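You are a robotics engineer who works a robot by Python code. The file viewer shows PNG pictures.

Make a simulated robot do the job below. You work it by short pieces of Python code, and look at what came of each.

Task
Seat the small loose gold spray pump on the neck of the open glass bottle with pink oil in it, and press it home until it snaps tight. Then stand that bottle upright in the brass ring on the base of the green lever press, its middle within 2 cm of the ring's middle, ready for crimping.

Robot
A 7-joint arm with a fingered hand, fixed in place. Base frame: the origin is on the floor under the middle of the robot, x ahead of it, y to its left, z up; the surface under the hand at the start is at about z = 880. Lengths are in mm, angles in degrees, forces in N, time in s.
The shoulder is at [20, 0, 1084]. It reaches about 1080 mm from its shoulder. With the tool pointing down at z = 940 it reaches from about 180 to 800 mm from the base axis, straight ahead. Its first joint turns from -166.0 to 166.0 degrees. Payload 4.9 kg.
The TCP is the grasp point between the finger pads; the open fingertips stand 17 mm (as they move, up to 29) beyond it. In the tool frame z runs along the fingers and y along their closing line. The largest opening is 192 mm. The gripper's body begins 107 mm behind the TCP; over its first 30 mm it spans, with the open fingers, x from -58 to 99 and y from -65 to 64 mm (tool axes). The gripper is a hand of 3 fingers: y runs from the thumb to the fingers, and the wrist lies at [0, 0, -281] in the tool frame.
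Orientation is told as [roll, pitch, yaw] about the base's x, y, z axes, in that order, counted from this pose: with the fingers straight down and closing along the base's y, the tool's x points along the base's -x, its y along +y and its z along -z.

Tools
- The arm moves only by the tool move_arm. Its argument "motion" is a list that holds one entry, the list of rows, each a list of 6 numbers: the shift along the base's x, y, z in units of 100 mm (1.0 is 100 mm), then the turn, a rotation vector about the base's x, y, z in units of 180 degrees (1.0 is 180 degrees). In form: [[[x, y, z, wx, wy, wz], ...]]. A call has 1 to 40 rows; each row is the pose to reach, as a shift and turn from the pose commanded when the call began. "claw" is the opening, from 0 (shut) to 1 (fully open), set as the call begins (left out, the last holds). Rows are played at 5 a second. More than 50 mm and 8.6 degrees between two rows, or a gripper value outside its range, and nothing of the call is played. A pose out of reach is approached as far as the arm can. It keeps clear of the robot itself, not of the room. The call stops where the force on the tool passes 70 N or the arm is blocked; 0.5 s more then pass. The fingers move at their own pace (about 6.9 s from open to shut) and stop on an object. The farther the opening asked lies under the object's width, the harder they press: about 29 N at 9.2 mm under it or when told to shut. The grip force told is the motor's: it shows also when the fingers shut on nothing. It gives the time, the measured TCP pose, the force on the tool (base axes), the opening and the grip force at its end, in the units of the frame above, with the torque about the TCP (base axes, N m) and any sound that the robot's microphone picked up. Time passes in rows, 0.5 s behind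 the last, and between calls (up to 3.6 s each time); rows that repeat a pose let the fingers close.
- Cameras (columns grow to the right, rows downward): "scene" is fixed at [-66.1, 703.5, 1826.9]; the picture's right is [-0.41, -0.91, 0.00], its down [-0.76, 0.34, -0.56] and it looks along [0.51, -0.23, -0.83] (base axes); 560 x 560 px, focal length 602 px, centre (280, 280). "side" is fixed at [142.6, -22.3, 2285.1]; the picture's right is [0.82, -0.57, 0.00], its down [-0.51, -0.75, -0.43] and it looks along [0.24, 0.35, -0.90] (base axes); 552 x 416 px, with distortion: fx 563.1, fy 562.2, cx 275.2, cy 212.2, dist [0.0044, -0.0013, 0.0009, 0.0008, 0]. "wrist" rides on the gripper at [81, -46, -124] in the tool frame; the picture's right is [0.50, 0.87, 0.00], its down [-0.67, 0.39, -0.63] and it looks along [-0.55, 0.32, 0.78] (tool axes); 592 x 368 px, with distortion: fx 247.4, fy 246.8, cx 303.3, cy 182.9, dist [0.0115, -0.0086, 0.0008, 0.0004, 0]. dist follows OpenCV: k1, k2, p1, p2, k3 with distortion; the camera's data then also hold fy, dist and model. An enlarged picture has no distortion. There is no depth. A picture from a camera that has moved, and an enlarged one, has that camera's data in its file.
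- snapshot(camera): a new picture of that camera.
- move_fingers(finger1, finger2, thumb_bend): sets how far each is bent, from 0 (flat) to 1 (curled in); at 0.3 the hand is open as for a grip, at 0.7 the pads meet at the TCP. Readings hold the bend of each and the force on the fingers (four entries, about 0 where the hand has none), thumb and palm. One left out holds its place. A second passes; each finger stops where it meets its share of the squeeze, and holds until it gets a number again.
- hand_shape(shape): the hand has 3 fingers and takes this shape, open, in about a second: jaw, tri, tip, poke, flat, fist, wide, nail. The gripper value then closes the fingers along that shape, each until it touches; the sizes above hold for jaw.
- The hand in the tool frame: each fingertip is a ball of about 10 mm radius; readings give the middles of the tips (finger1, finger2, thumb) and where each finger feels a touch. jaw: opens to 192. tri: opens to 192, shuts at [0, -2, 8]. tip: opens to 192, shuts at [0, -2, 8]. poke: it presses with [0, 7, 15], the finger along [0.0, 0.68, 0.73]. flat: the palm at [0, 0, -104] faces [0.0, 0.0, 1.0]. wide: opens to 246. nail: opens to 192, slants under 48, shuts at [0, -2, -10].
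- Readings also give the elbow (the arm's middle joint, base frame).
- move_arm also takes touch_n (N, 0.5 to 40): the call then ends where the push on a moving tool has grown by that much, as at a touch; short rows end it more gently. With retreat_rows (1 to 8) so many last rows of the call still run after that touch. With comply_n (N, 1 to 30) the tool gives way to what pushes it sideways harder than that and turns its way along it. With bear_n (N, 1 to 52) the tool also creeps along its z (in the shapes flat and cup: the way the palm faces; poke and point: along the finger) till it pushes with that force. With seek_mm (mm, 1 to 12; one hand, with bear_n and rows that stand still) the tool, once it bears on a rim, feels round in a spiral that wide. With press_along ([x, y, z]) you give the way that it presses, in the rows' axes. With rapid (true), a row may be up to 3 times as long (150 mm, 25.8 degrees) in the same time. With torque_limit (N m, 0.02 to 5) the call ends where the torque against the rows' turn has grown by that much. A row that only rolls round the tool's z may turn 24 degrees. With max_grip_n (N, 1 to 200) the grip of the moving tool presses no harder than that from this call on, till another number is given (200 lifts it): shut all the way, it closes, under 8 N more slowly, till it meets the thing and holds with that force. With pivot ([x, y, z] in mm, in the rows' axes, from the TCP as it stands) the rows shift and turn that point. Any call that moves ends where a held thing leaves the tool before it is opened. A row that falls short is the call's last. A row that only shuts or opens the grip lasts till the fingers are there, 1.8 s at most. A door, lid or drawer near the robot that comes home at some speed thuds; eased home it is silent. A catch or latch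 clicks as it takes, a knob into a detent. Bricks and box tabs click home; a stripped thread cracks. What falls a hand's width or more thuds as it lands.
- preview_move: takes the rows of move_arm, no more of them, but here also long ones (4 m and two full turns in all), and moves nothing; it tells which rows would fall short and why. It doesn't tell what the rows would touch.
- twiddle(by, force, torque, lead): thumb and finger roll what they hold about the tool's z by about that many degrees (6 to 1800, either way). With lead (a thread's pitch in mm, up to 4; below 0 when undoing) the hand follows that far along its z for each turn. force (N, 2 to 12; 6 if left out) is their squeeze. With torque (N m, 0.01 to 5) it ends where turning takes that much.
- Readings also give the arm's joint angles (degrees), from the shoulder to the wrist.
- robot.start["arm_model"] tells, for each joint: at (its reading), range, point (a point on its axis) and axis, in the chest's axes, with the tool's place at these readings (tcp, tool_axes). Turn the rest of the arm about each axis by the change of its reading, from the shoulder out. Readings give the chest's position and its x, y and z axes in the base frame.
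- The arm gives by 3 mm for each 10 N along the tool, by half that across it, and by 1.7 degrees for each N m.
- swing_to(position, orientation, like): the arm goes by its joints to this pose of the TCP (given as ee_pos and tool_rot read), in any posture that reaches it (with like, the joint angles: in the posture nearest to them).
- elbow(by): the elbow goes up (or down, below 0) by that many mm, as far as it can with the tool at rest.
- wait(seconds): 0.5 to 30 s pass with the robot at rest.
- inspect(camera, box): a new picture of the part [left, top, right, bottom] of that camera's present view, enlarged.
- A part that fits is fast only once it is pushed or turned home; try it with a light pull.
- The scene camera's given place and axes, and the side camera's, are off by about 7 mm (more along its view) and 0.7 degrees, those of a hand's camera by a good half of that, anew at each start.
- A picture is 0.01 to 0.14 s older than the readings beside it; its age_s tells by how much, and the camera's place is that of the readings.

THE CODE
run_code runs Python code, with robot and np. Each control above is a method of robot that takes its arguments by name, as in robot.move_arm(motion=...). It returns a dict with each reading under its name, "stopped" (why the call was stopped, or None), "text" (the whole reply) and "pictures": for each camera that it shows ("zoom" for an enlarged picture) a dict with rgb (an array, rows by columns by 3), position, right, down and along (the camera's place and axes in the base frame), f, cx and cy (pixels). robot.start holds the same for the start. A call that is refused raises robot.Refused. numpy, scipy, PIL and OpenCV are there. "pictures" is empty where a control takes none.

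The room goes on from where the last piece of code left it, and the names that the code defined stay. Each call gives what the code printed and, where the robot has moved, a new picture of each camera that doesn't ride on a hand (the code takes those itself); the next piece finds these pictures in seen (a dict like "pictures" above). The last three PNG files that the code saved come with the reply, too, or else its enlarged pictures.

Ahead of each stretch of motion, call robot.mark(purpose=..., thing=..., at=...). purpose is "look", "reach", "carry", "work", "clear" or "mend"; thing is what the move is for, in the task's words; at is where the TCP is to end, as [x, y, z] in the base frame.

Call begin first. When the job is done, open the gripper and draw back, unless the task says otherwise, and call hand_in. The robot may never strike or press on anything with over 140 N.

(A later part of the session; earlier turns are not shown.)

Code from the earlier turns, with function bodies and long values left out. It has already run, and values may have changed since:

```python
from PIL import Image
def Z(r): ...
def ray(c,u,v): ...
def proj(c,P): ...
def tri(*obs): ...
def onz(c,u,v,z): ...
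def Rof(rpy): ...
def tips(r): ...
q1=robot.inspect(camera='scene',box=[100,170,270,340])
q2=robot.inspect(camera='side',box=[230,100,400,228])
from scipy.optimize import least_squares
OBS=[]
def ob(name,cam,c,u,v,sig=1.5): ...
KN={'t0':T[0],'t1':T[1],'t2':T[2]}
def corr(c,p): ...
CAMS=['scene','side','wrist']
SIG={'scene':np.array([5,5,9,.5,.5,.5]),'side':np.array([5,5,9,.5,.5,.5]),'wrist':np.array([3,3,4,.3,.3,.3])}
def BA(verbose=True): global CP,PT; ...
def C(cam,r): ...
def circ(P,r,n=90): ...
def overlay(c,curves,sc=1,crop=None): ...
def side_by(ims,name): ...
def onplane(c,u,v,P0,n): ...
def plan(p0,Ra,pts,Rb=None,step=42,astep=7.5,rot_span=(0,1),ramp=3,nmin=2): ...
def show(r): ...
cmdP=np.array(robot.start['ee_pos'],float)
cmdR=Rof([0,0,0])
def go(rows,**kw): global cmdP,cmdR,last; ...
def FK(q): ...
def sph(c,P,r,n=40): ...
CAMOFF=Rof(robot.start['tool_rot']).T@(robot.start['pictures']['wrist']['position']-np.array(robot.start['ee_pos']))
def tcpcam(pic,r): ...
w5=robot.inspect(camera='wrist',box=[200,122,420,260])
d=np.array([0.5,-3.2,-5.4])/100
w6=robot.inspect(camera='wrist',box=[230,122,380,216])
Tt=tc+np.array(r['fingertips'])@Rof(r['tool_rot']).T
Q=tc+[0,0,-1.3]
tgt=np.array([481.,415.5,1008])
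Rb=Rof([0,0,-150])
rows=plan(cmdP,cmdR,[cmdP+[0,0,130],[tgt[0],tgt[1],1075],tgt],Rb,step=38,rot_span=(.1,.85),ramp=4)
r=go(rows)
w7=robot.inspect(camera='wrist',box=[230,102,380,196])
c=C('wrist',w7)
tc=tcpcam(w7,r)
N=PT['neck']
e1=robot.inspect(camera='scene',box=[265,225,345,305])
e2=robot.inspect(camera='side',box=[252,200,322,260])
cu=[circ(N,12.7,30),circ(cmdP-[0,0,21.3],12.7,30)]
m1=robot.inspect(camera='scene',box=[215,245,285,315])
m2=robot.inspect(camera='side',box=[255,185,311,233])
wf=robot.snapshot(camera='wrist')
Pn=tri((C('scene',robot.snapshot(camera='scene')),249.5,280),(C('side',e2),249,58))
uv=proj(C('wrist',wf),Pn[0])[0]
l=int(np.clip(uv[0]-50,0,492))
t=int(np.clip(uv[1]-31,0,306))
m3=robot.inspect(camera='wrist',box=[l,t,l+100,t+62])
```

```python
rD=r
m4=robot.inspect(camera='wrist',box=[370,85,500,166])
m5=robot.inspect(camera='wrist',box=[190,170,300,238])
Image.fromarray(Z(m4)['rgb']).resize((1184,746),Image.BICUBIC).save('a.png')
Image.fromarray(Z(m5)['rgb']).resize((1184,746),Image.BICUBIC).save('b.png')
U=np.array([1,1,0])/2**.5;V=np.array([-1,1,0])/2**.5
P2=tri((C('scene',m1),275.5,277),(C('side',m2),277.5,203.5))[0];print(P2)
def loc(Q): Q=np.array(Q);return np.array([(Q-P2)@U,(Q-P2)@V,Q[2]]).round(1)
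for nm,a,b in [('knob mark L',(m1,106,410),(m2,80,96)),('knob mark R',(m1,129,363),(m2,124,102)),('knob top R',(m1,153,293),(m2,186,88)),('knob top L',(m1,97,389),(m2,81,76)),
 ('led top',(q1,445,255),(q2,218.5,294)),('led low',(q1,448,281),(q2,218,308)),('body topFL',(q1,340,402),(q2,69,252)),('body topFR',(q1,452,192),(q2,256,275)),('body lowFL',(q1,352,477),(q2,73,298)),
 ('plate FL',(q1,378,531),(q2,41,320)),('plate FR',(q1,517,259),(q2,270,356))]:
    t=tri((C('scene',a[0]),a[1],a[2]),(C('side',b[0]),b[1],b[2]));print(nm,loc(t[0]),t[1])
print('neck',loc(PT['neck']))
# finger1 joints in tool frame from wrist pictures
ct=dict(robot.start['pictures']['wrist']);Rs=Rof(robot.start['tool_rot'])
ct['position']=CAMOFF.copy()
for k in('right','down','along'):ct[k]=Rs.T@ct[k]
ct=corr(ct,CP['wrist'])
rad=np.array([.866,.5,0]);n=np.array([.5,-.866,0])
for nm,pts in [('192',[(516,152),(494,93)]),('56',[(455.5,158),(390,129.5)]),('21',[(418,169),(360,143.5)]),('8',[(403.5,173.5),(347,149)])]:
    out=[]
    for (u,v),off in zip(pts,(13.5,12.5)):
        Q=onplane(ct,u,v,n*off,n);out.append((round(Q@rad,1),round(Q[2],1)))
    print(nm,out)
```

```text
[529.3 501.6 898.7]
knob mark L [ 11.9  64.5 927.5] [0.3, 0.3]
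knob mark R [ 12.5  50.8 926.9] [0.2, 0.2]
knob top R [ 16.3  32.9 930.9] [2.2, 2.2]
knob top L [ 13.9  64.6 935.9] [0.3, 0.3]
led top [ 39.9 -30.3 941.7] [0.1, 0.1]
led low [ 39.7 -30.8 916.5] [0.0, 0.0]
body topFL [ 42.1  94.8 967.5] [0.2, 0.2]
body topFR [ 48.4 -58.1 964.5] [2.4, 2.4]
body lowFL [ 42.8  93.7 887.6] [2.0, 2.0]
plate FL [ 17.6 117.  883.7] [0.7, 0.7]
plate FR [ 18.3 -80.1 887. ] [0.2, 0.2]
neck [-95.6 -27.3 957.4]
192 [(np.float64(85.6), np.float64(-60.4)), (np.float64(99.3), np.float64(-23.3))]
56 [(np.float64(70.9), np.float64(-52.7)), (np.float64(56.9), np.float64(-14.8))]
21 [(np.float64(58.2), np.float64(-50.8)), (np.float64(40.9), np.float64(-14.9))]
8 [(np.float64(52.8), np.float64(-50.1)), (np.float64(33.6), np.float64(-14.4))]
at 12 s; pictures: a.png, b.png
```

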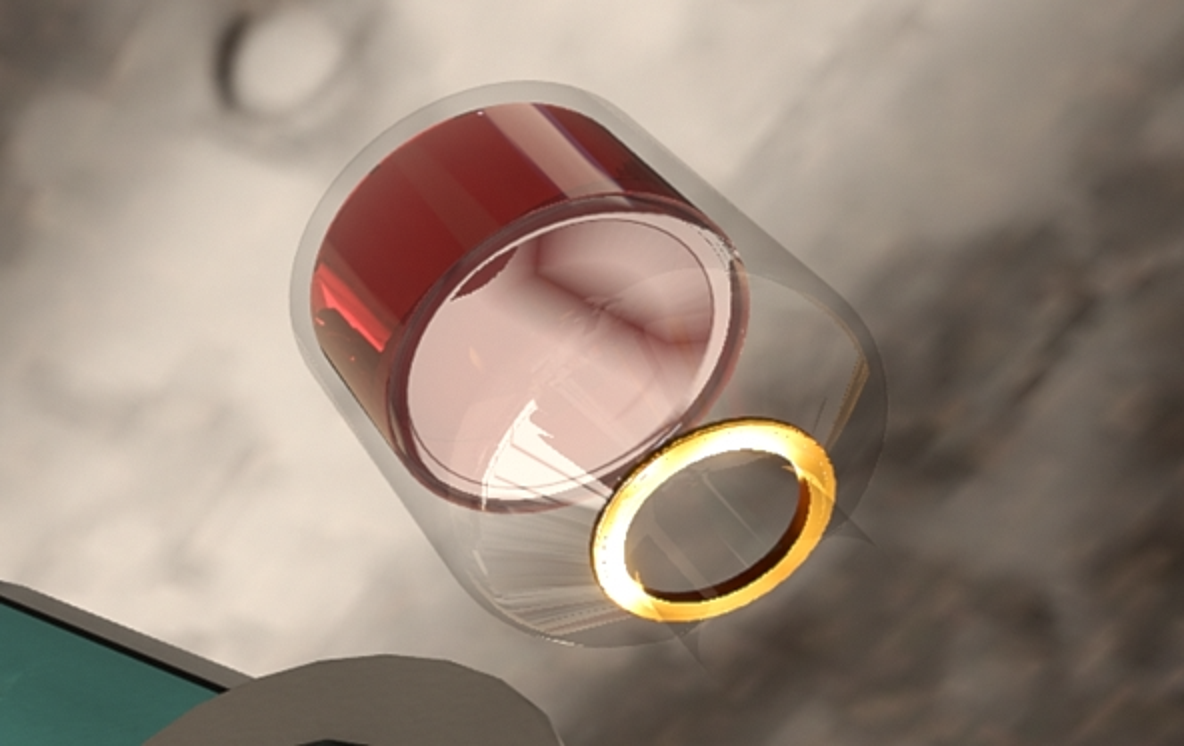

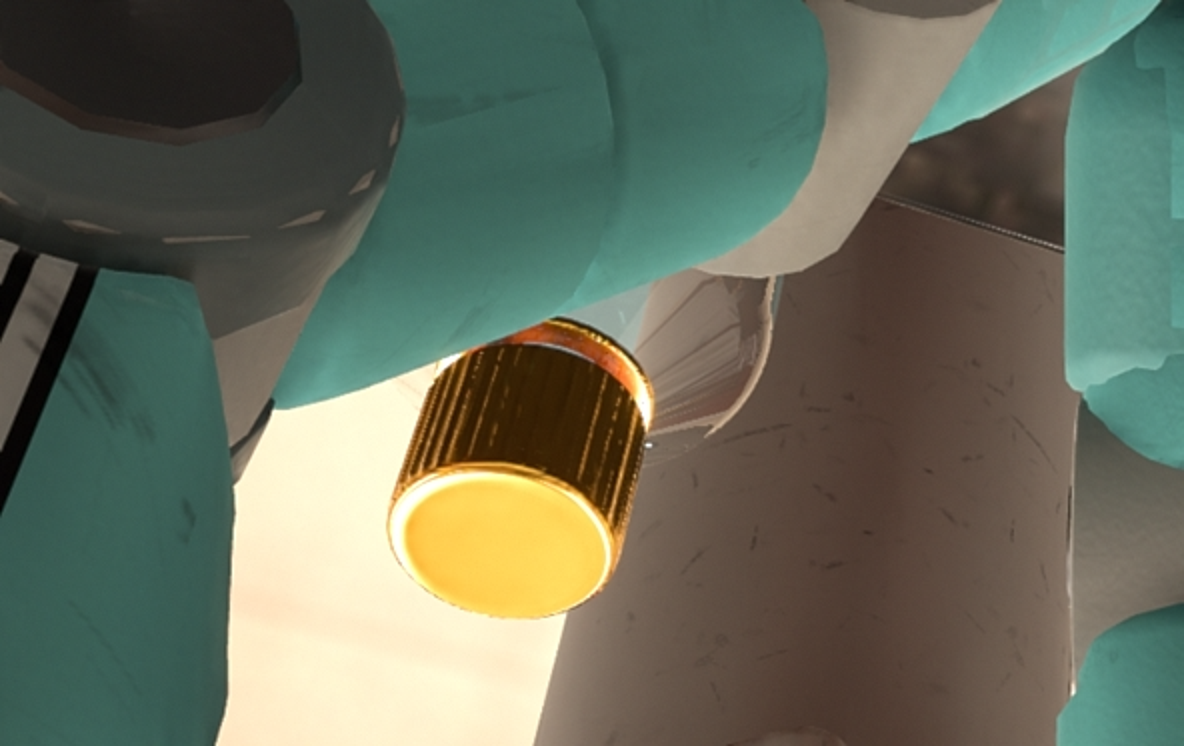

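```python
ob('pump2','scene',Z(m1),275.5,277);ob('pump2','side',Z(m2),277.5,203.5);ob('pump2','wrist',Z(m3),294,135.5,3);ob('neck','wrist',Z(m4),356.5,261,2)
ob('cap2','wrist',Z(m5),252,271,3);ob('pump','wrist',Z(w5),281.5,134.5,1.5)
def BA(verbose=True):
    global CP,PT,WO
    names=sorted({o[0] for o in OBS}-set(KN))
    key=lambda c:tuple(np.round(c['position'],1))
    poses=sorted({key(o[2]) for o in OBS if o[1]=='wrist'});k0=key(robot.start['pictures']['wrist'])
    n0=18+3*len(names)
    x0=np.concatenate([np.zeros(18)]+[tri(*[(o[2],o[3],o[4]) for o in OBS if o[0]==n])[0] for n in names]+[np.zeros(3*len(poses))])
    def unpack(x):
        cp={c:x[6*i:6*i+6] for i,c in enumerate(CAMS)}
        wo={k:x[n0+3*i:n0+3*i+3] for i,k in enumerate(poses)}
        pt={n:x[18+3*i:21+3*i] for i,n in enumerate(names)};pt.update({k:v+wo[k0] for k,v in KN.items()});return cp,pt,wo
    def res(x):
        cp,pt,wo=unpack(x);r=[cp[c]/SIG[c] for c in CAMS]
        for n,cam,c,u,v,s in OBS: r.append((proj(corr(c,cp[cam]),pt[n]-(wo[key(c)] if cam=='wrist' else 0))[0]-[u,v])/s)
        r.append(x[n0:]/1.3);r.append([(pt['pump'][2]-pt['pump2'][2])/.3])
        return np.concatenate(r)
    s=least_squares(res,x0,loss='soft_l1',f_scale=2);CP,PT,WO=unpack(s.x)
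    sd=np.sqrt(np.diag(np.linalg.inv(s.jac.T@s.jac)))
    if verbose:
        for c in CAMS: print(c,CP[c].round(2))
        for i,n in enumerate(names): print(n,PT[n].round(1),sd[18+3*i:21+3*i].round(1))
        for k in WO: print(np.array(k),WO[k].round(1))
        r=res(s.x)[18:18+2*len(OBS)].reshape(-1,2)
        print([(o[0],o[1],e.round(1).tolist()) for o,e in zip(OBS,r) if abs(e).max()>1.5])
BA()
RT=[12.2,19.5,38,80,106];MID=np.array([[52.8,-50.1],[58.2,-50.8],[70.9,-52.7],[86,-59],[85.6,-60.4]]);DIS=np.array([[33.6,-14.4],[40.9,-14.9],[56.9,-15],[88,-21],[99.3,-23]])
def hand_pts(rs):
    out=[]
    for r_,a in zip(rs,np.radians([30,150,270])):
        e=np.array([np.cos(a),np.sin(a),0]);n=np.array([-np.sin(a),np.cos(a),0]);zz=np.array([0,0,1.])
        f=lambda A:e*np.interp(r_,RT,A[:,0])+zz*np.interp(r_,RT,A[:,1])
        J=[e*r_+zz*7.5,f(DIS),f(MID),e*45-zz*112]
        for A,B,rr in zip(J[:-1],J[1:],(10.5,11.5,13.5)):
            for t in np.linspace(0,1,8): out.append([*(A+(B-A)*t),rr])
        for Jc,rr,hw in((J[1],11.5,12.5),(J[2],14,13.5)):
            for t in np.linspace(0,2*np.pi,12,endpoint=False):
                for s in(-1,1): out.append([*(Jc+s*hw*n+rr*(np.cos(t)*e+np.sin(t)*zz)),0])
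    for z_ in(-107,-125,-145,-165,-200,-240,-281,-330):
        for t in np.linspace(0,2*np.pi,24,endpoint=False): out.append([66*np.cos(t),66*np.sin(t),z_,0])
    out.append([81,-46,-128,24])
    return np.array(out)
def sdbox(X,lo,hi):
    q=np.maximum(np.array(lo)-X,X-np.array(hi));return np.linalg.norm(np.maximum(q,0),axis=1)+np.minimum(q.max(1),0)
def sdcyl(X,c,r,z0,z1):
    q=np.stack([np.linalg.norm(X[:,:2]-np.array(c)[:2],axis=1)-r,np.maximum(z0-X[:,2],X[:,2]-z1)],1);return np.linalg.norm(np.maximum(q,0),axis=1)+np.minimum(q.max(1),0)
def clear(p,Rm,rs):
    H=hand_pts(rs);X=p+H[:,:3]@Rm.T;o=PT['pump2'];L=np.stack([(X-o)@U,(X-o)@V,X[:,2]],1);g=PT['ring'];Lg=np.stack([(X-g)@U,(X-g)@V,X[:,2]],1)
    D={'stirrer':sdbox(L,[38.5,-64,880],[215,100,974]),'knob':np.minimum(sdbox(L,[12,32,921],[40,66,939]),sdbox(L,[28,31,912],[40,67,948])),'plate':sdbox(L,[17,-82,880],[230,118,888]),
     'bottle':np.minimum(sdcyl(X,PT['neck'],24.5,880,948),sdcyl(X,PT['neck'],13,880,NECKTOP)),'table':X[:,2]-880,'bottle2':sdcyl(X,PT['cap2'],25,880,984),'beaker':sdcyl(X,PT['beak'],36,880,970),
     'die':sdcyl(X,g,23,1043,1140),'head':sdbox(Lg,[-36,-40,1125],[170,40,1230]),'pbase':sdbox(Lg,[-82,-88,880],[150,88,896])}
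    return {k:round(float((v-H[:,3]).min()),1) for k,v in D.items() if (v-H[:,3]).min()<80}
NECKTOP=963
P2=PT['pump2'];Rb=Rof([0,0,-150])
for dx,z_,r_ in[(-81,940,106),(-81,911,106),(-81,911,80),(-72,902,50),(-62,902,35),(-62,901,21)]:
    print(dx,z_,r_,clear(np.array([P2[0]+dx,P2[1],z_]),Rb,[r_]*3))
```

```text
scene [ 1.92  0.99 -2.24  0.14 -0.16 -0.52]
side [ 1.33 -0.04  4.35 -0.58 -0.01 -0.03]
wrist [-0.39 -0.06 -4.85  0.18  0.1   0.04]
bFL [229.4 798.4 899. ] [1.8 1.7 4.4]
bFR [333.4 693.7 898.7] [1.6 1.3 2.4]
bar [470.2 286.  884.2] [1.4 1.4 2.6]
beak [575.1 194.3 965.2] [1.6 1.4 2.4]
cap2 [231.9 415.  981.1] [1.  1.2 1.7]
gBL [845.1 601.7 890.4] [2.2 1.8 2.7]
gFL [719.3 476.2 889.7] [1.6 1.5 2.3]
hFL [472.6 597.1 889.5] [1.4 1.4 2.5]
hFR [598.3 470.7 889.6] [1.9 1.4 3. ]
neck [480.8 414.1 957.7] [1.  1.1 1.7]
plate [605.  603.8 971.4] [1.9 1.4 2.9]
pump [135.6 643.3 898.5] [1.2 1.3 1.9]
pump2 [529.2 500.8 898.5] [1.1 1.2 1.9]
ring [330.6 795.  894.2] [2.  1.7 4.3]
tube [ 329.9  794.  1229.3] [2.  1.7 3.1]
[ 134.6  738.5 1029.2] [-0.   0.6 -0.4]
[ 140.   733.  1093.2] [ 0.2 -0.3  1.5]
[ 391.   586.5 1180.8] [ 0.3 -0.1  0.7]
[ 519.7  -40.7 1298.9] [-0.4 -0.  -1.8]
[]
-81 940 106 {'stirrer': 8.6, 'knob': 32.4, 'plate': 34.0, 'bottle': 43.0, 'table': 42.0}
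-81 911 106 {'stirrer': 8.6, 'knob': 28.0, 'plate': 5.0, 'bottle': 38.5, 'table': 13.0}
-81 911 80 {'stirrer': 15.5, 'knob': 21.0, 'plate': 13.0, 'bottle': 37.2, 'table': 13.0}
-72 902 50 {'stirrer': 16.8, 'knob': 18.7, 'plate': 21.8, 'bottle': 25.8, 'table': 4.0}
-62 902 35 {'stirrer': 14.2, 'knob': 18.6, 'plate': 21.3, 'bottle': 17.1, 'table': 4.0}
-62 901 21 {'stirrer': 21.0, 'knob': 18.2, 'plate': 25.5, 'bottle': 17.2, 'table': 3.0}
at 12 s; pictures: none, as the robot has not moved
```

```python
robot.mark(purpose='mend',thing='small loose gold spray pump',at=[448,501,910])
tgt=np.array([P2[0]-82,P2[1],932.])
rows=plan(cmdP,cmdR,[[tgt[0],tgt[1],1040],tgt],Rb,step=6.2,rot_span=(0,.5),ramp=3);print(len(rows))
r=go(rows,claw=1.0)
wf=robot.snapshot(camera='wrist');uv=proj(C('wrist',wf),P2)[0];print(uv,tcpcam(wf,r))
def wz(uv,w=120):
    h=int(w*368/592);l=int(np.clip(uv[0]-w/2,0,592-w));t=int(np.clip(uv[1]-h/2,0,368-h));return robot.inspect(camera='wrist',box=[l,t,l+w,t+h])
n1=wz(uv+[15,0],170);c=C('wrist',n1);tc=tcpcam(n1,r)
Tt=tc+np.array([[91.5,53,8]])@Rof(r['tool_rot']).T;print(Tt)
cu=[circ(P2,12.7,30),circ(P2-[0,0,20],12.7,30)]
Image.fromarray(overlay(c,cu+[sph(c,Tt[0],10)],2)).save('a.png')
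n2=robot.inspect(camera='scene',box=[205,215,315,325]);n3=robot.inspect(camera='side',box=[245,165,325,233])
side_by([overlay(C(k,x),cu+[sph(C(k,x),Tt[0],10)]) for k,x in(('scene',n2),('side',n3))],'b.png')
Image.fromarray(wf['pictures']['wrist']['rgb']).resize((1184,736),Image.BICUBIC).save('c.png')
```

```text
30
time_s: 18.1
ee_pos: [445.9, 499.5, 931.5]
tool_rot: [-0.1, 0.1, -149.8]
ft_force: [0.2, -0.1, 0.7]
ft_torque: [-0.01, 0.0, -0.01]
opening: 192.0
finger_force: 0.1
shape: jaw
bend: [0.3, 0.3, 0.3]
finger forces: [0.1, 0.0, 0.0, 0.1, 0.1, 0.0]
fingertips: [[91.6, 52.3, 8.7], [-92.0, 52.9, 7.6], [-0.4, -106.0, 7.7]]
joint angles: [-55.5, 31.8, 12.0, 69.1, 0.1, 67.0, 115.3]
elbow: [160.5, 206.9, 1341.6]
joints allow a turn about the tool's z of: [50.0, -280.0]
chest position: [0.5, -0.0, 1083.4]
chest axes: [[1.0, 0.0, -0.0001], [0.0, 1.0, -0.0001], [0.0001, 0.0001, 1.0]]
stopped: None cmd [447.2 500.8 932. ]
[416.23395264  90.35589451] [445.80210008 500.07266374 931.35968978]
[[551.54832416 500.31159625 923.42690943]]
at 18 s; pictures: scene, side, a.png, b.png, c.png
```

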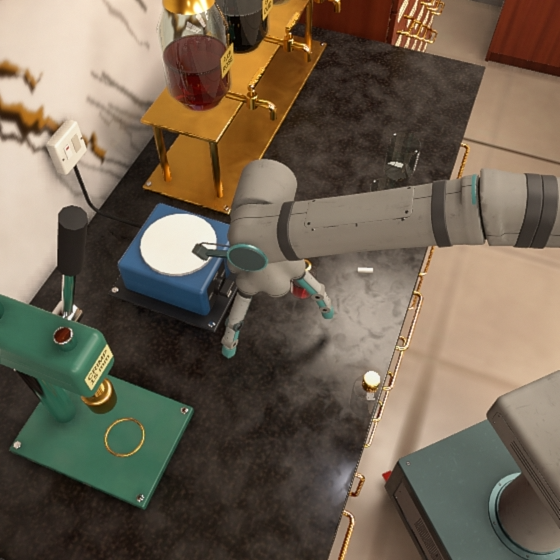

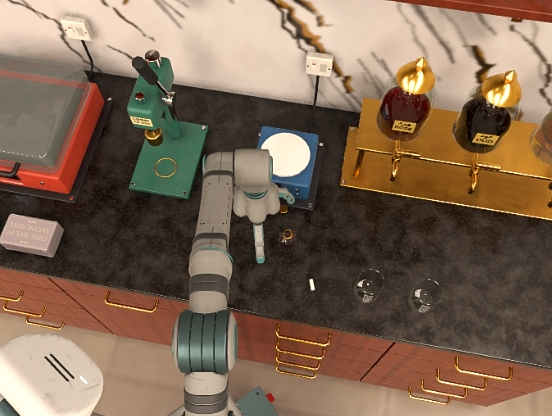

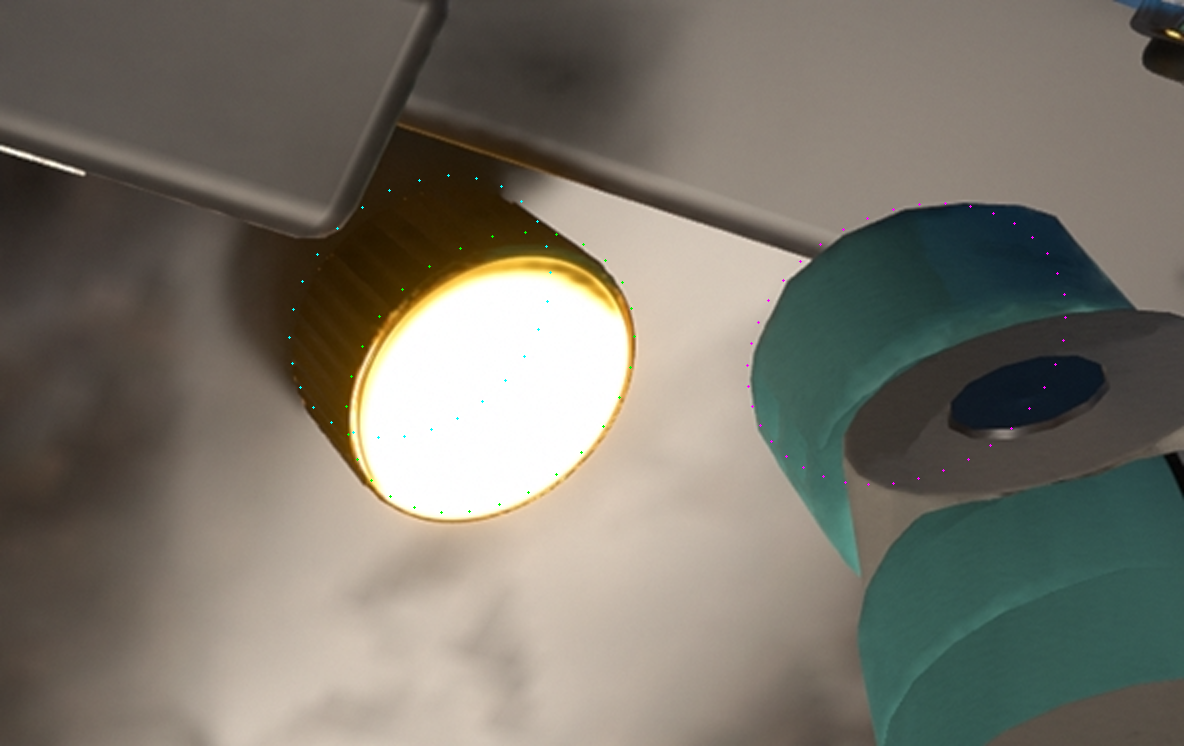

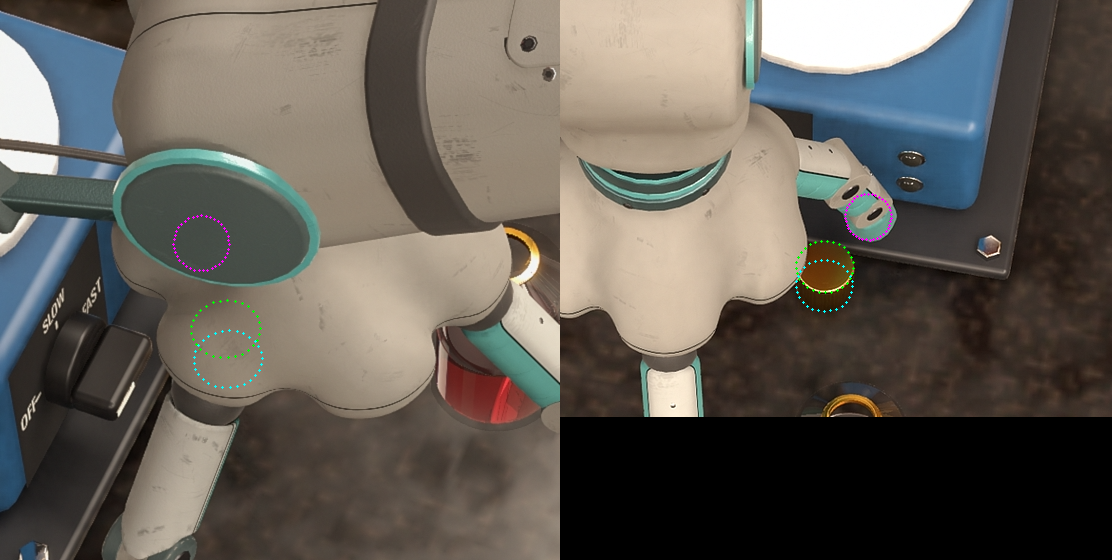

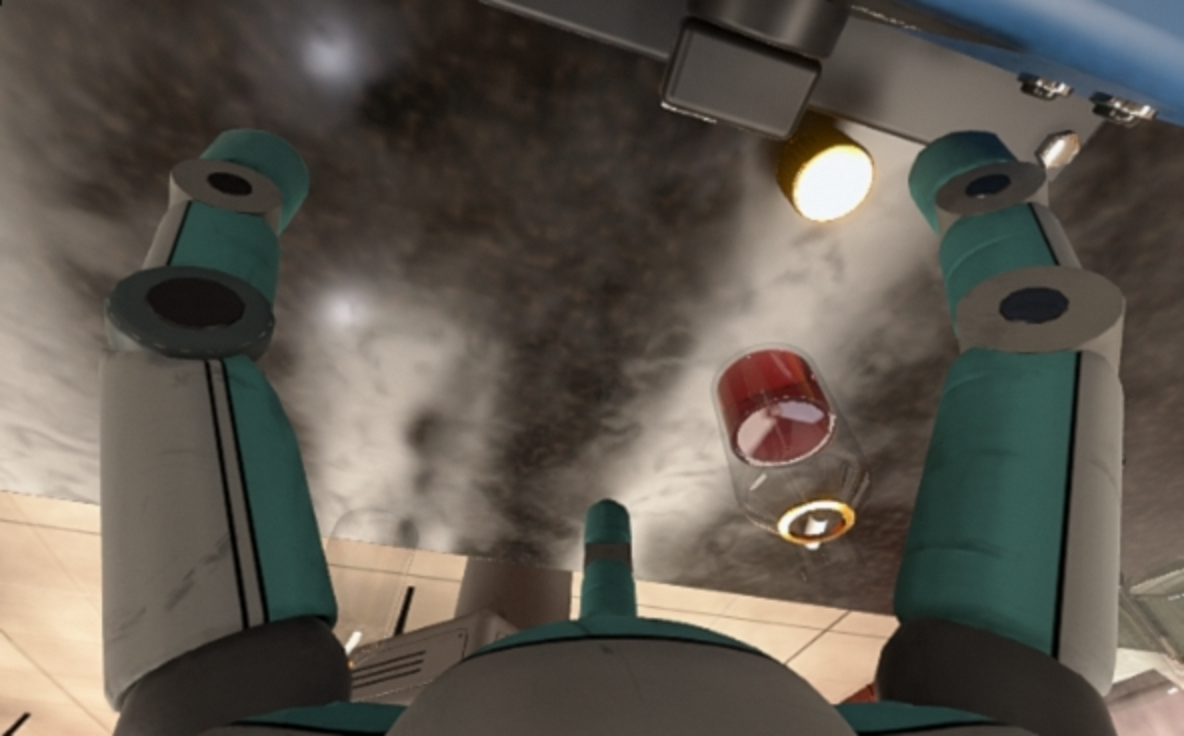

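```python
rM=r
n4=robot.inspect(camera='wrist',box=[340,225,480,312]);n5=robot.inspect(camera='wrist',box=[280,160,520,310])
Image.fromarray(Z(n4)['rgb']).resize((1184,746),Image.BICUBIC).save('a.png')
N=PT['neck']
Image.fromarray(overlay(C('wrist',n5),[circ(N,12.7,30),circ([N[0],N[1],878.5],24.5,40),circ([N[0],N[1],942],24.5,40)],2)).save('b.png')
c=C('wrist',n1)
edge=np.array([(352,410),(370,484),(452,523),(540,497),(610,420),(635,345),(612,278),(540,255),(450,279),(385,335)])/2
def fitcirc(c,edge,z):
    X=np.array([onplane(c,u,v,np.array([0,0,z]),np.array([0,0,1.]))[:2] for u,v in edge])
    s=least_squares(lambda p:np.linalg.norm(X-p[:2],axis=1)-p[2],[*X.mean(0),12]);return s.x.round(2),np.abs(s.fun).max().round(2)
for z_ in (896,898,900): print(z_,fitcirc(c,edge,z_))
```

```text
896 (array([529.61, 498.04,  12.57]), np.float64(0.48))
898 (array([529.16, 499.08,  12.41]), np.float64(0.47))
900 (array([528.72, 500.13,  12.26]), np.float64(0.46))
at 18 s; pictures: a.png, b.png
```

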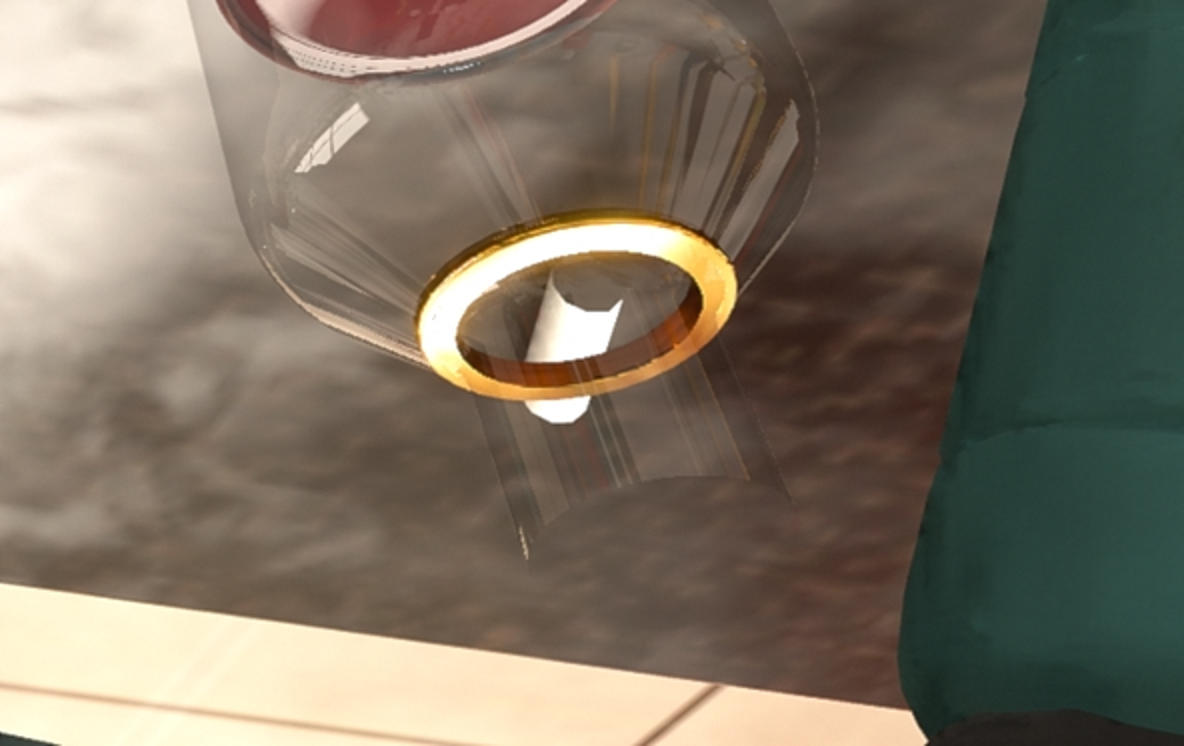

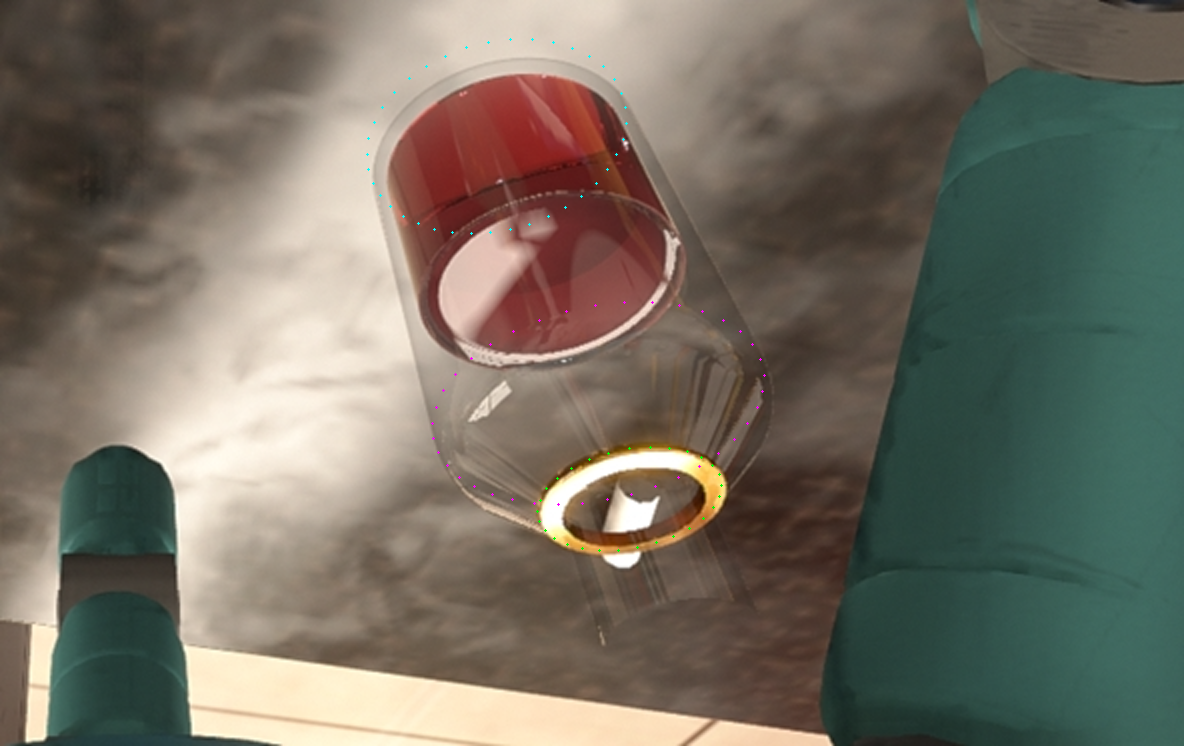

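```python
NECKTOP=981
def lin(d,n,hold=0,rv=(0,0,0)):
    d=np.array(d,float)/100;rv=np.array(rv,float)/180
    return [[*(d*k/n).tolist(),*(rv*k/n).tolist()] for k in list(range(1,n+1))+[n]*hold]
robot.mark(purpose='mend',thing='small loose gold spray pump',at=[448,500,909])
rows=plan(cmdP,cmdR,[cmdP+[1.6,-.9,-8],cmdP+[1.6,-.9,-22.4]],step=5,ramp=1)
r=go(rows,touch_n=4)
if not r['stopped']:
    r=go(lin([0,0,0],1,hold=1),claw=142/192,max_grip_n=12)
    n1=robot.inspect(camera='wrist',box=[310,70,480,175]);c=C('wrist',n1);tc=tcpcam(n1,r);print(tc)
    e1=Rof(r['tool_rot'])@np.array([.866,.5,0]);rt=np.hypot(*r['fingertips'][0][:2]);Q=tc+e1*(rt-22);Q[2]=898.5
    Image.fromarray(overlay(c,[circ(Q,12.5,30),circ(Q-[0,0,20],12.5,30),sph(c,tc+e1*rt-[0,0,8],10)],2)).save('a.png')
    n3=robot.inspect(camera='side',box=[235,175,315,243]);Image.fromarray(overlay(C('side',n3),[circ(Q,12.5,30)])).save('b.png')
```

```text
time_s: 19.5
ee_pos: [448.6, 500.3, 908.8]
tool_rot: [-0.1, 0.1, -149.8]
ft_force: [0.4, -0.6, -0.7]
ft_torque: [0.02, -0.03, 0.02]
opening: 192.0
finger_force: 0.1
shape: jaw
bend: [0.3, 0.3, 0.3]
finger forces: [0.0, 0.0, 0.0, 0.1, 0.1, 0.0]
fingertips: [[91.6, 52.3, 8.7], [-92.0, 52.9, 7.6], [-0.4, -106.0, 7.7]]
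joint angles: [-55.4, 33.1, 12.8, 69.0, 0.1, 64.9, 115.1]
elbow: [163.6, 210.7, 1334.3]
joints allow a turn about the tool's z of: [50.0, -280.0]
chest position: [0.5, -0.0, 1083.4]
chest axes: [[1.0, 0.0, 0.0], [0.0, 1.0, -0.0001], [0.0, 0.0001, 1.0]]
stopped: None cmd [448.8 499.9 909.6]
time_s: 21.6
ee_pos: [448.5, 500.1, 908.8]
tool_rot: [-0.1, 0.1, -149.8]
ft_force: [0.6, -0.4, -0.8]
mean force: [-0.28, -0.22, -0.26]
ft_torque: [-0.01, 0.01, 0.01]
opening: 139.2
finger_force: 0.1
shape: jaw
bend: [0.4, 0.41, 0.41]
finger forces: [0.1, 0.0, 0.1, 0.0, 0.0, 0.0]
fingertips: [[70.0, 41.0, 6.3], [-70.4, 39.8, 8.1], [0.2, -80.4, 8.1]]
joint angles: [-55.4, 33.1, 12.9, 69.1, 0.1, 64.8, 115.1]
elbow: [163.6, 210.7, 1334.3]
joints allow a turn about the tool's z of: [50.0, -280.0]
chest position: [0.5, -0.0, 1083.4]
chest axes: [[1.0, 0.0, -0.0001], [0.0, 1.0, -0.0001], [0.0001, 0.0001, 1.0]]
stopped: None cmd [448.8 499.9 909.6]
[448.70210008 502.07266374 907.85968978]
at 22 s; pictures: scene, side, a.png, b.png
```

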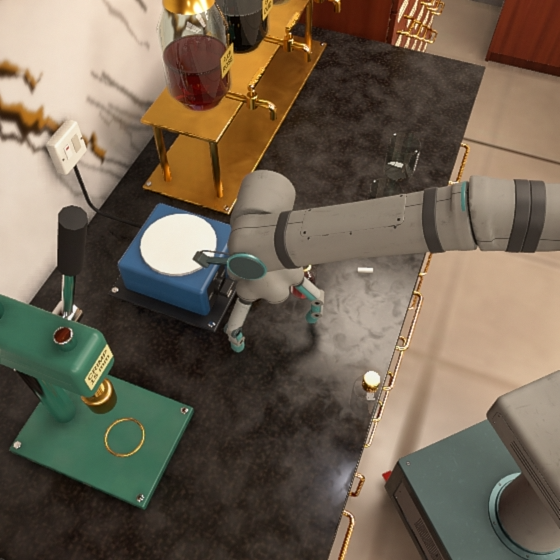

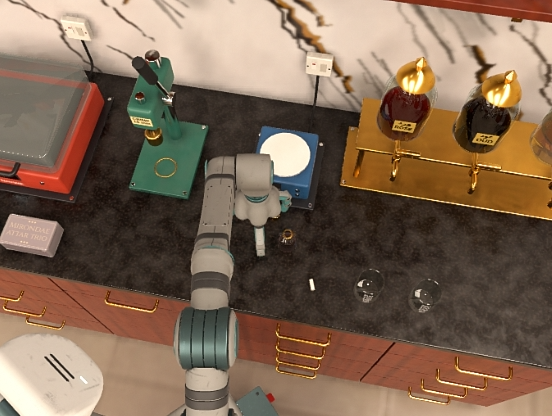

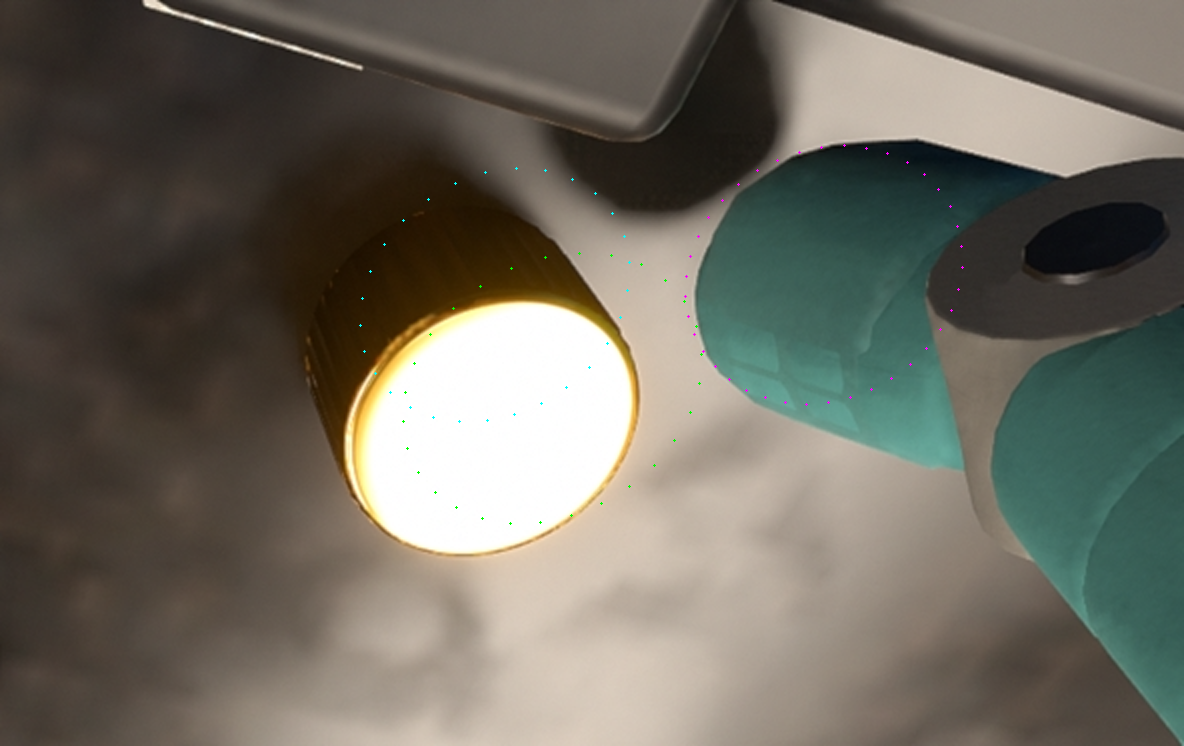

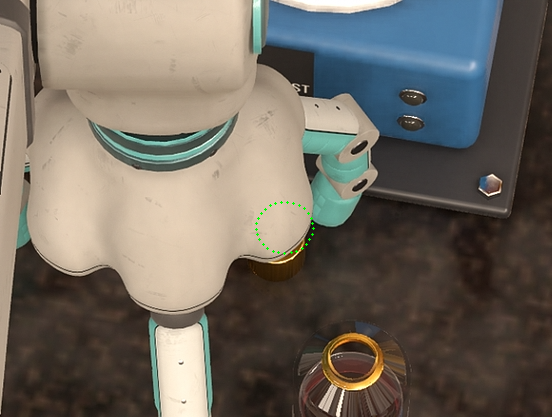

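```python
edge=np.array([(343,440),(365,512),(465,557),(560,527),(620,465),(640,395),(615,335),(530,299),(440,310),(372,368)])/2
for z_ in (897,898,899): print(z_,fitcirc(c,edge,z_),tc)
print('side bottom edge',fitcirc(C('side',n3),np.array([(251,262),(262,276),(278,281),(295,275),(304,260)]),879))
for p,r_ in [((452,496,901),70),((456,496,901),50),((458,496,901),35),((458,490,901),35)]: print(p,r_,clear(np.array(p,float),Rb,[r_]*3))
```

```text
897 (array([502.16, 500.65,  12.68]), np.float64(0.42)) [448.70210008 502.07266374 907.85968978]
898 (array([502.11, 501.26,  12.59]), np.float64(0.42)) [448.70210008 502.07266374 907.85968978]
899 (array([502.07, 501.87,  12.5 ]), np.float64(0.41)) [448.70210008 502.07266374 907.85968978]
side bottom edge (array([502.37, 499.94,  12.04]), np.float64(0.16))
(452, 496, 901) 70 {'stirrer': 18.8, 'knob': 24.2, 'plate': 15.6, 'bottle': 28.3, 'table': 3.0}
(456, 496, 901) 50 {'stirrer': 21.0, 'knob': 23.4, 'plate': 23.5, 'bottle': 24.6, 'table': 3.0}
(458, 496, 901) 35 {'stirrer': 24.1, 'knob': 23.0, 'plate': 26.5, 'bottle': 22.7, 'table': 3.0}
(458, 490, 901) 35 {'stirrer': 28.4, 'knob': 28.9, 'plate': 29.8, 'bottle': 19.7, 'table': 3.0}
at 22 s; pictures: none, as the robot has not moved
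```

```python
robot.mark(purpose='mend',thing='small loose gold spray pump',at=[469,499,901])
n=17;rows=[[20*k/n/100,-.4*min(1,k/3)/100,-8.6*min(1,k/3)/100,0,0,0] for k in range(1,n+1)]
print([min(v for kk,v in clear(cmdP+np.array(q[:3])*100,Rb,[max(29,81-2.5*i)]*3).items() if kk!='table') for i,q in enumerate(rows)])
r=go(rows,claw=36/192)
n1=robot.inspect(camera='wrist',box=[230,122,380,216]);c=C('wrist',n1);tc=tcpcam(n1,r);print(tc)
Q=tc+[0,0,-1]
Image.fromarray(overlay(c,[circ(Q,12.5,30),circ(Q-[0,0,20],12.5,30)],2)).save('a.png')
```

```text
[9.4, 8.9, 8.8, 9.7, 10.6, 11.5, 12.4, 13.3, 13.4, 13.2, 13.0, 12.8, 12.6, 12.4, 12.2, 12.0, 11.8]
time_s: 25.4
ee_pos: [466.2, 499.7, 900.1]
tool_rot: [-0.1, 0.0, -149.8]
ft_force: [-0.3, 0.1, -0.3]
ft_torque: [-0.01, 0.01, -0.01]
opening: 35.7
finger_force: 0.0
shape: jaw
bend: [0.62, 0.62, 0.63]
finger forces: [0.1, 0.1, 0.1, 0.0, 0.1, 0.0]
fingertips: [[24.3, 14.1, 7.5], [-24.5, 13.6, 6.6], [-0.2, -27.4, 7.3]]
joint angles: [-53.9, 35.9, 12.3, 66.3, 0.1, 65.4, 113.7]
elbow: [179.0, 215.3, 1317.9]
joints allow a turn about the tool's z of: [50.0, -280.0]
chest position: [0.5, 0.1, 1083.4]
chest axes: [[1.0, 0.0, -0.0001], [0.0, 1.0, -0.0001], [0.0001, 0.0001, 1.0]]
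stopped: None cmd [468.8 499.5 901. ]
[467.01509798 499.36382593 900.1       ]
at 25 s; pictures: scene, side, a.png
```

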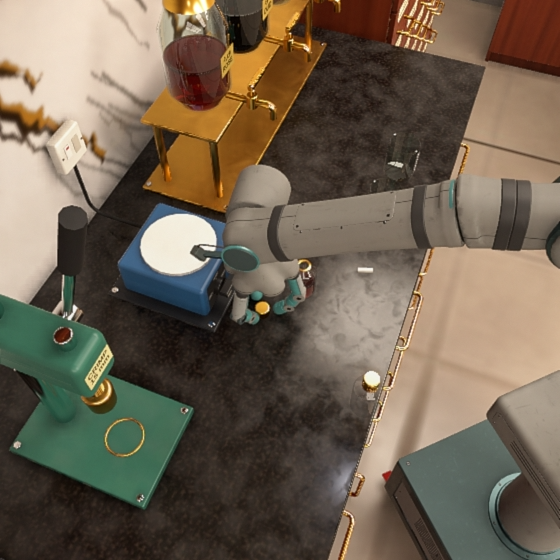

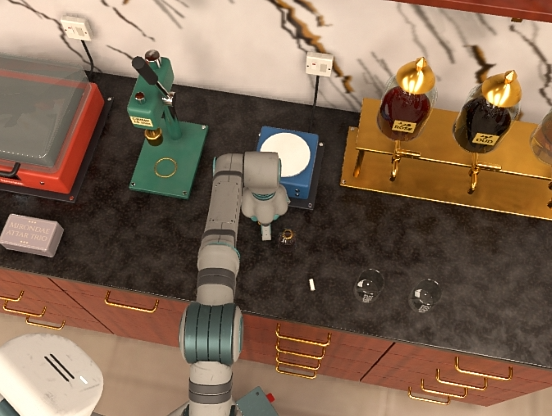

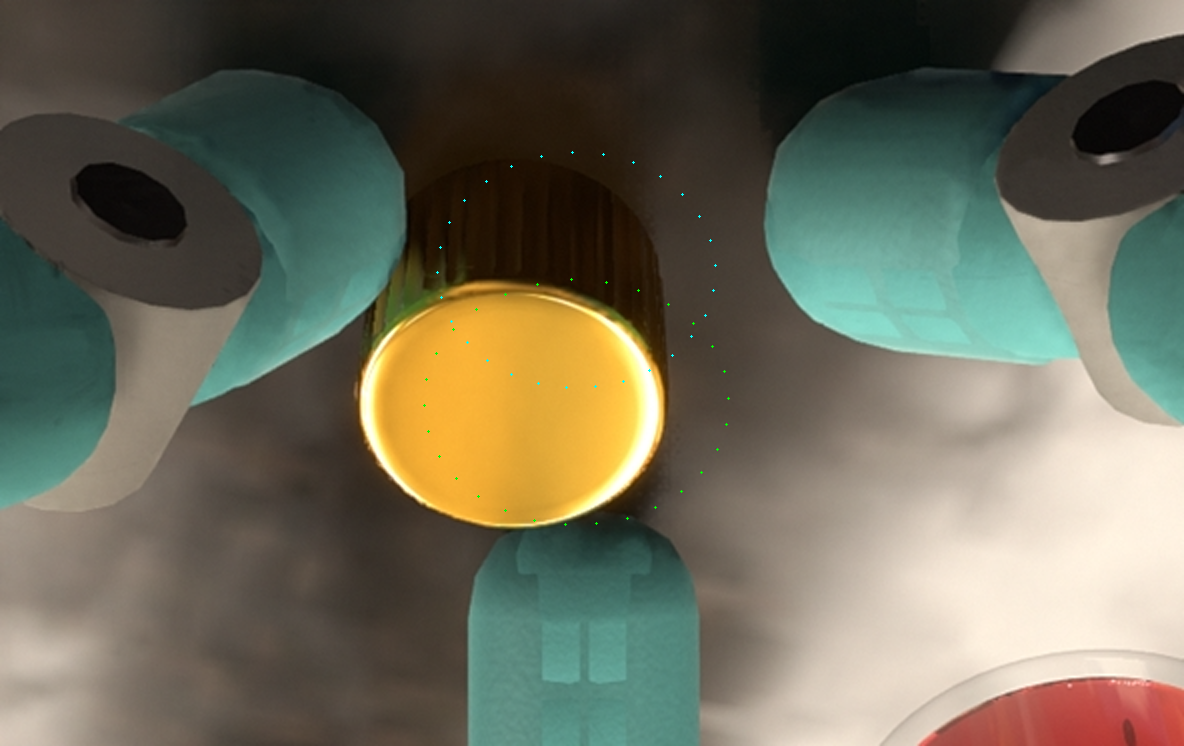

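```python
robot.mark(purpose='mend',thing='small loose gold spray pump',at=[463,502,899])
r=go(lin([-4.7,2.5,-1.5],1))
n1=robot.inspect(camera='wrist',box=[230,122,380,216]);c=C('wrist',n1);tc=tcpcam(n1,r);Q=tc+[0,0,.5]
Image.fromarray(overlay(c,[circ(Q,12.5,30),circ(Q-[0,0,20],12.5,30)],2)).save('a.png')
r=go(lin([0,0,0],1),claw=21.5/192,max_grip_n=14)
n1=robot.inspect(camera='wrist',box=[230,122,380,216]);c=C('wrist',n1);tc=tcpcam(n1,r);print(tc);Q=tc+[0,0,.5]
Image.fromarray(overlay(c,[circ(Q,12.5,30),circ(Q-[0,0,20],12.5,30)],2)).save('b.png')
n2=robot.inspect(camera='scene',box=[228,275,298,345]);Image.fromarray(overlay(C('scene',n2),[circ(Q,12.5,30),circ(Q-[0,0,20],12.5,30)])).save('c.png')
```

```text
time_s: 25.8
ee_pos: [464.3, 502.0, 898.7]
tool_rot: [-0.1, 0.1, -149.8]
ft_force: [0.0, 0.2, 0.3]
ft_torque: [-0.02, -0.01, 0.02]
opening: 35.7
finger_force: 0.1
shape: jaw
bend: [0.62, 0.62, 0.63]
finger forces: [0.0, 0.1, 0.1, 0.1, 0.0, 0.0]
fingertips: [[24.3, 14.1, 7.5], [-24.5, 13.6, 6.6], [-0.2, -27.4, 7.3]]
joint angles: [-54.3, 35.7, 12.5, 66.6, 0.1, 65.0, 114.1]
elbow: [176.8, 216.3, 1322.1]
joints allow a turn about the tool's z of: [50.0, -280.0]
chest position: [0.5, -0.0, 1083.4]
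chest axes: [[1.0, 0.0, -0.0001], [0.0, 1.0, -0.0001], [0.0001, 0.0001, 1.0]]
stopped: None cmd [464.1 502.  899.5]
time_s: 26.9
ee_pos: [464.4, 501.6, 898.4]
tool_rot: [-0.1, 0.1, -149.8]
ft_force: [-0.7, 0.5, 0.4]
mean force: [-0.09, -0.01, 0.49]
ft_torque: [0.0, -0.02, 0.02]
opening: 24.6
finger_force: 10.8
shape: jaw
bend: [0.66, 0.66, 0.65]
finger forces: [4.3, 4.2, 0.0, 0.0, 3.9, 0.1]
fingertips: [[18.2, 9.8, 6.6], [-18.2, 10.3, 7.3], [-0.2, -20.2, 7.9]]
touch: [[11.0, 5.6, 6.5], [-11.0, 6.8, 6.2], [0.4, -12.3, 7.0]]
joint angles: [-54.3, 35.7, 12.5, 66.6, 0.1, 65.1, 114.1]
elbow: [176.8, 216.3, 1322.1]
joints allow a turn about the tool's z of: [50.0, -280.0]
chest position: [0.5, -0.0, 1083.4]
chest axes: [[1.0, 0.0, -0.0001], [0.0, 1.0, -0.0001], [0.0001, 0.0001, 1.0]]
stopped: None cmd [464.1 502.  899.5]
[464.70210008 501.97266374 898.45968978]
at 27 s; pictures: scene, side, a.png, b.png, c.png
```

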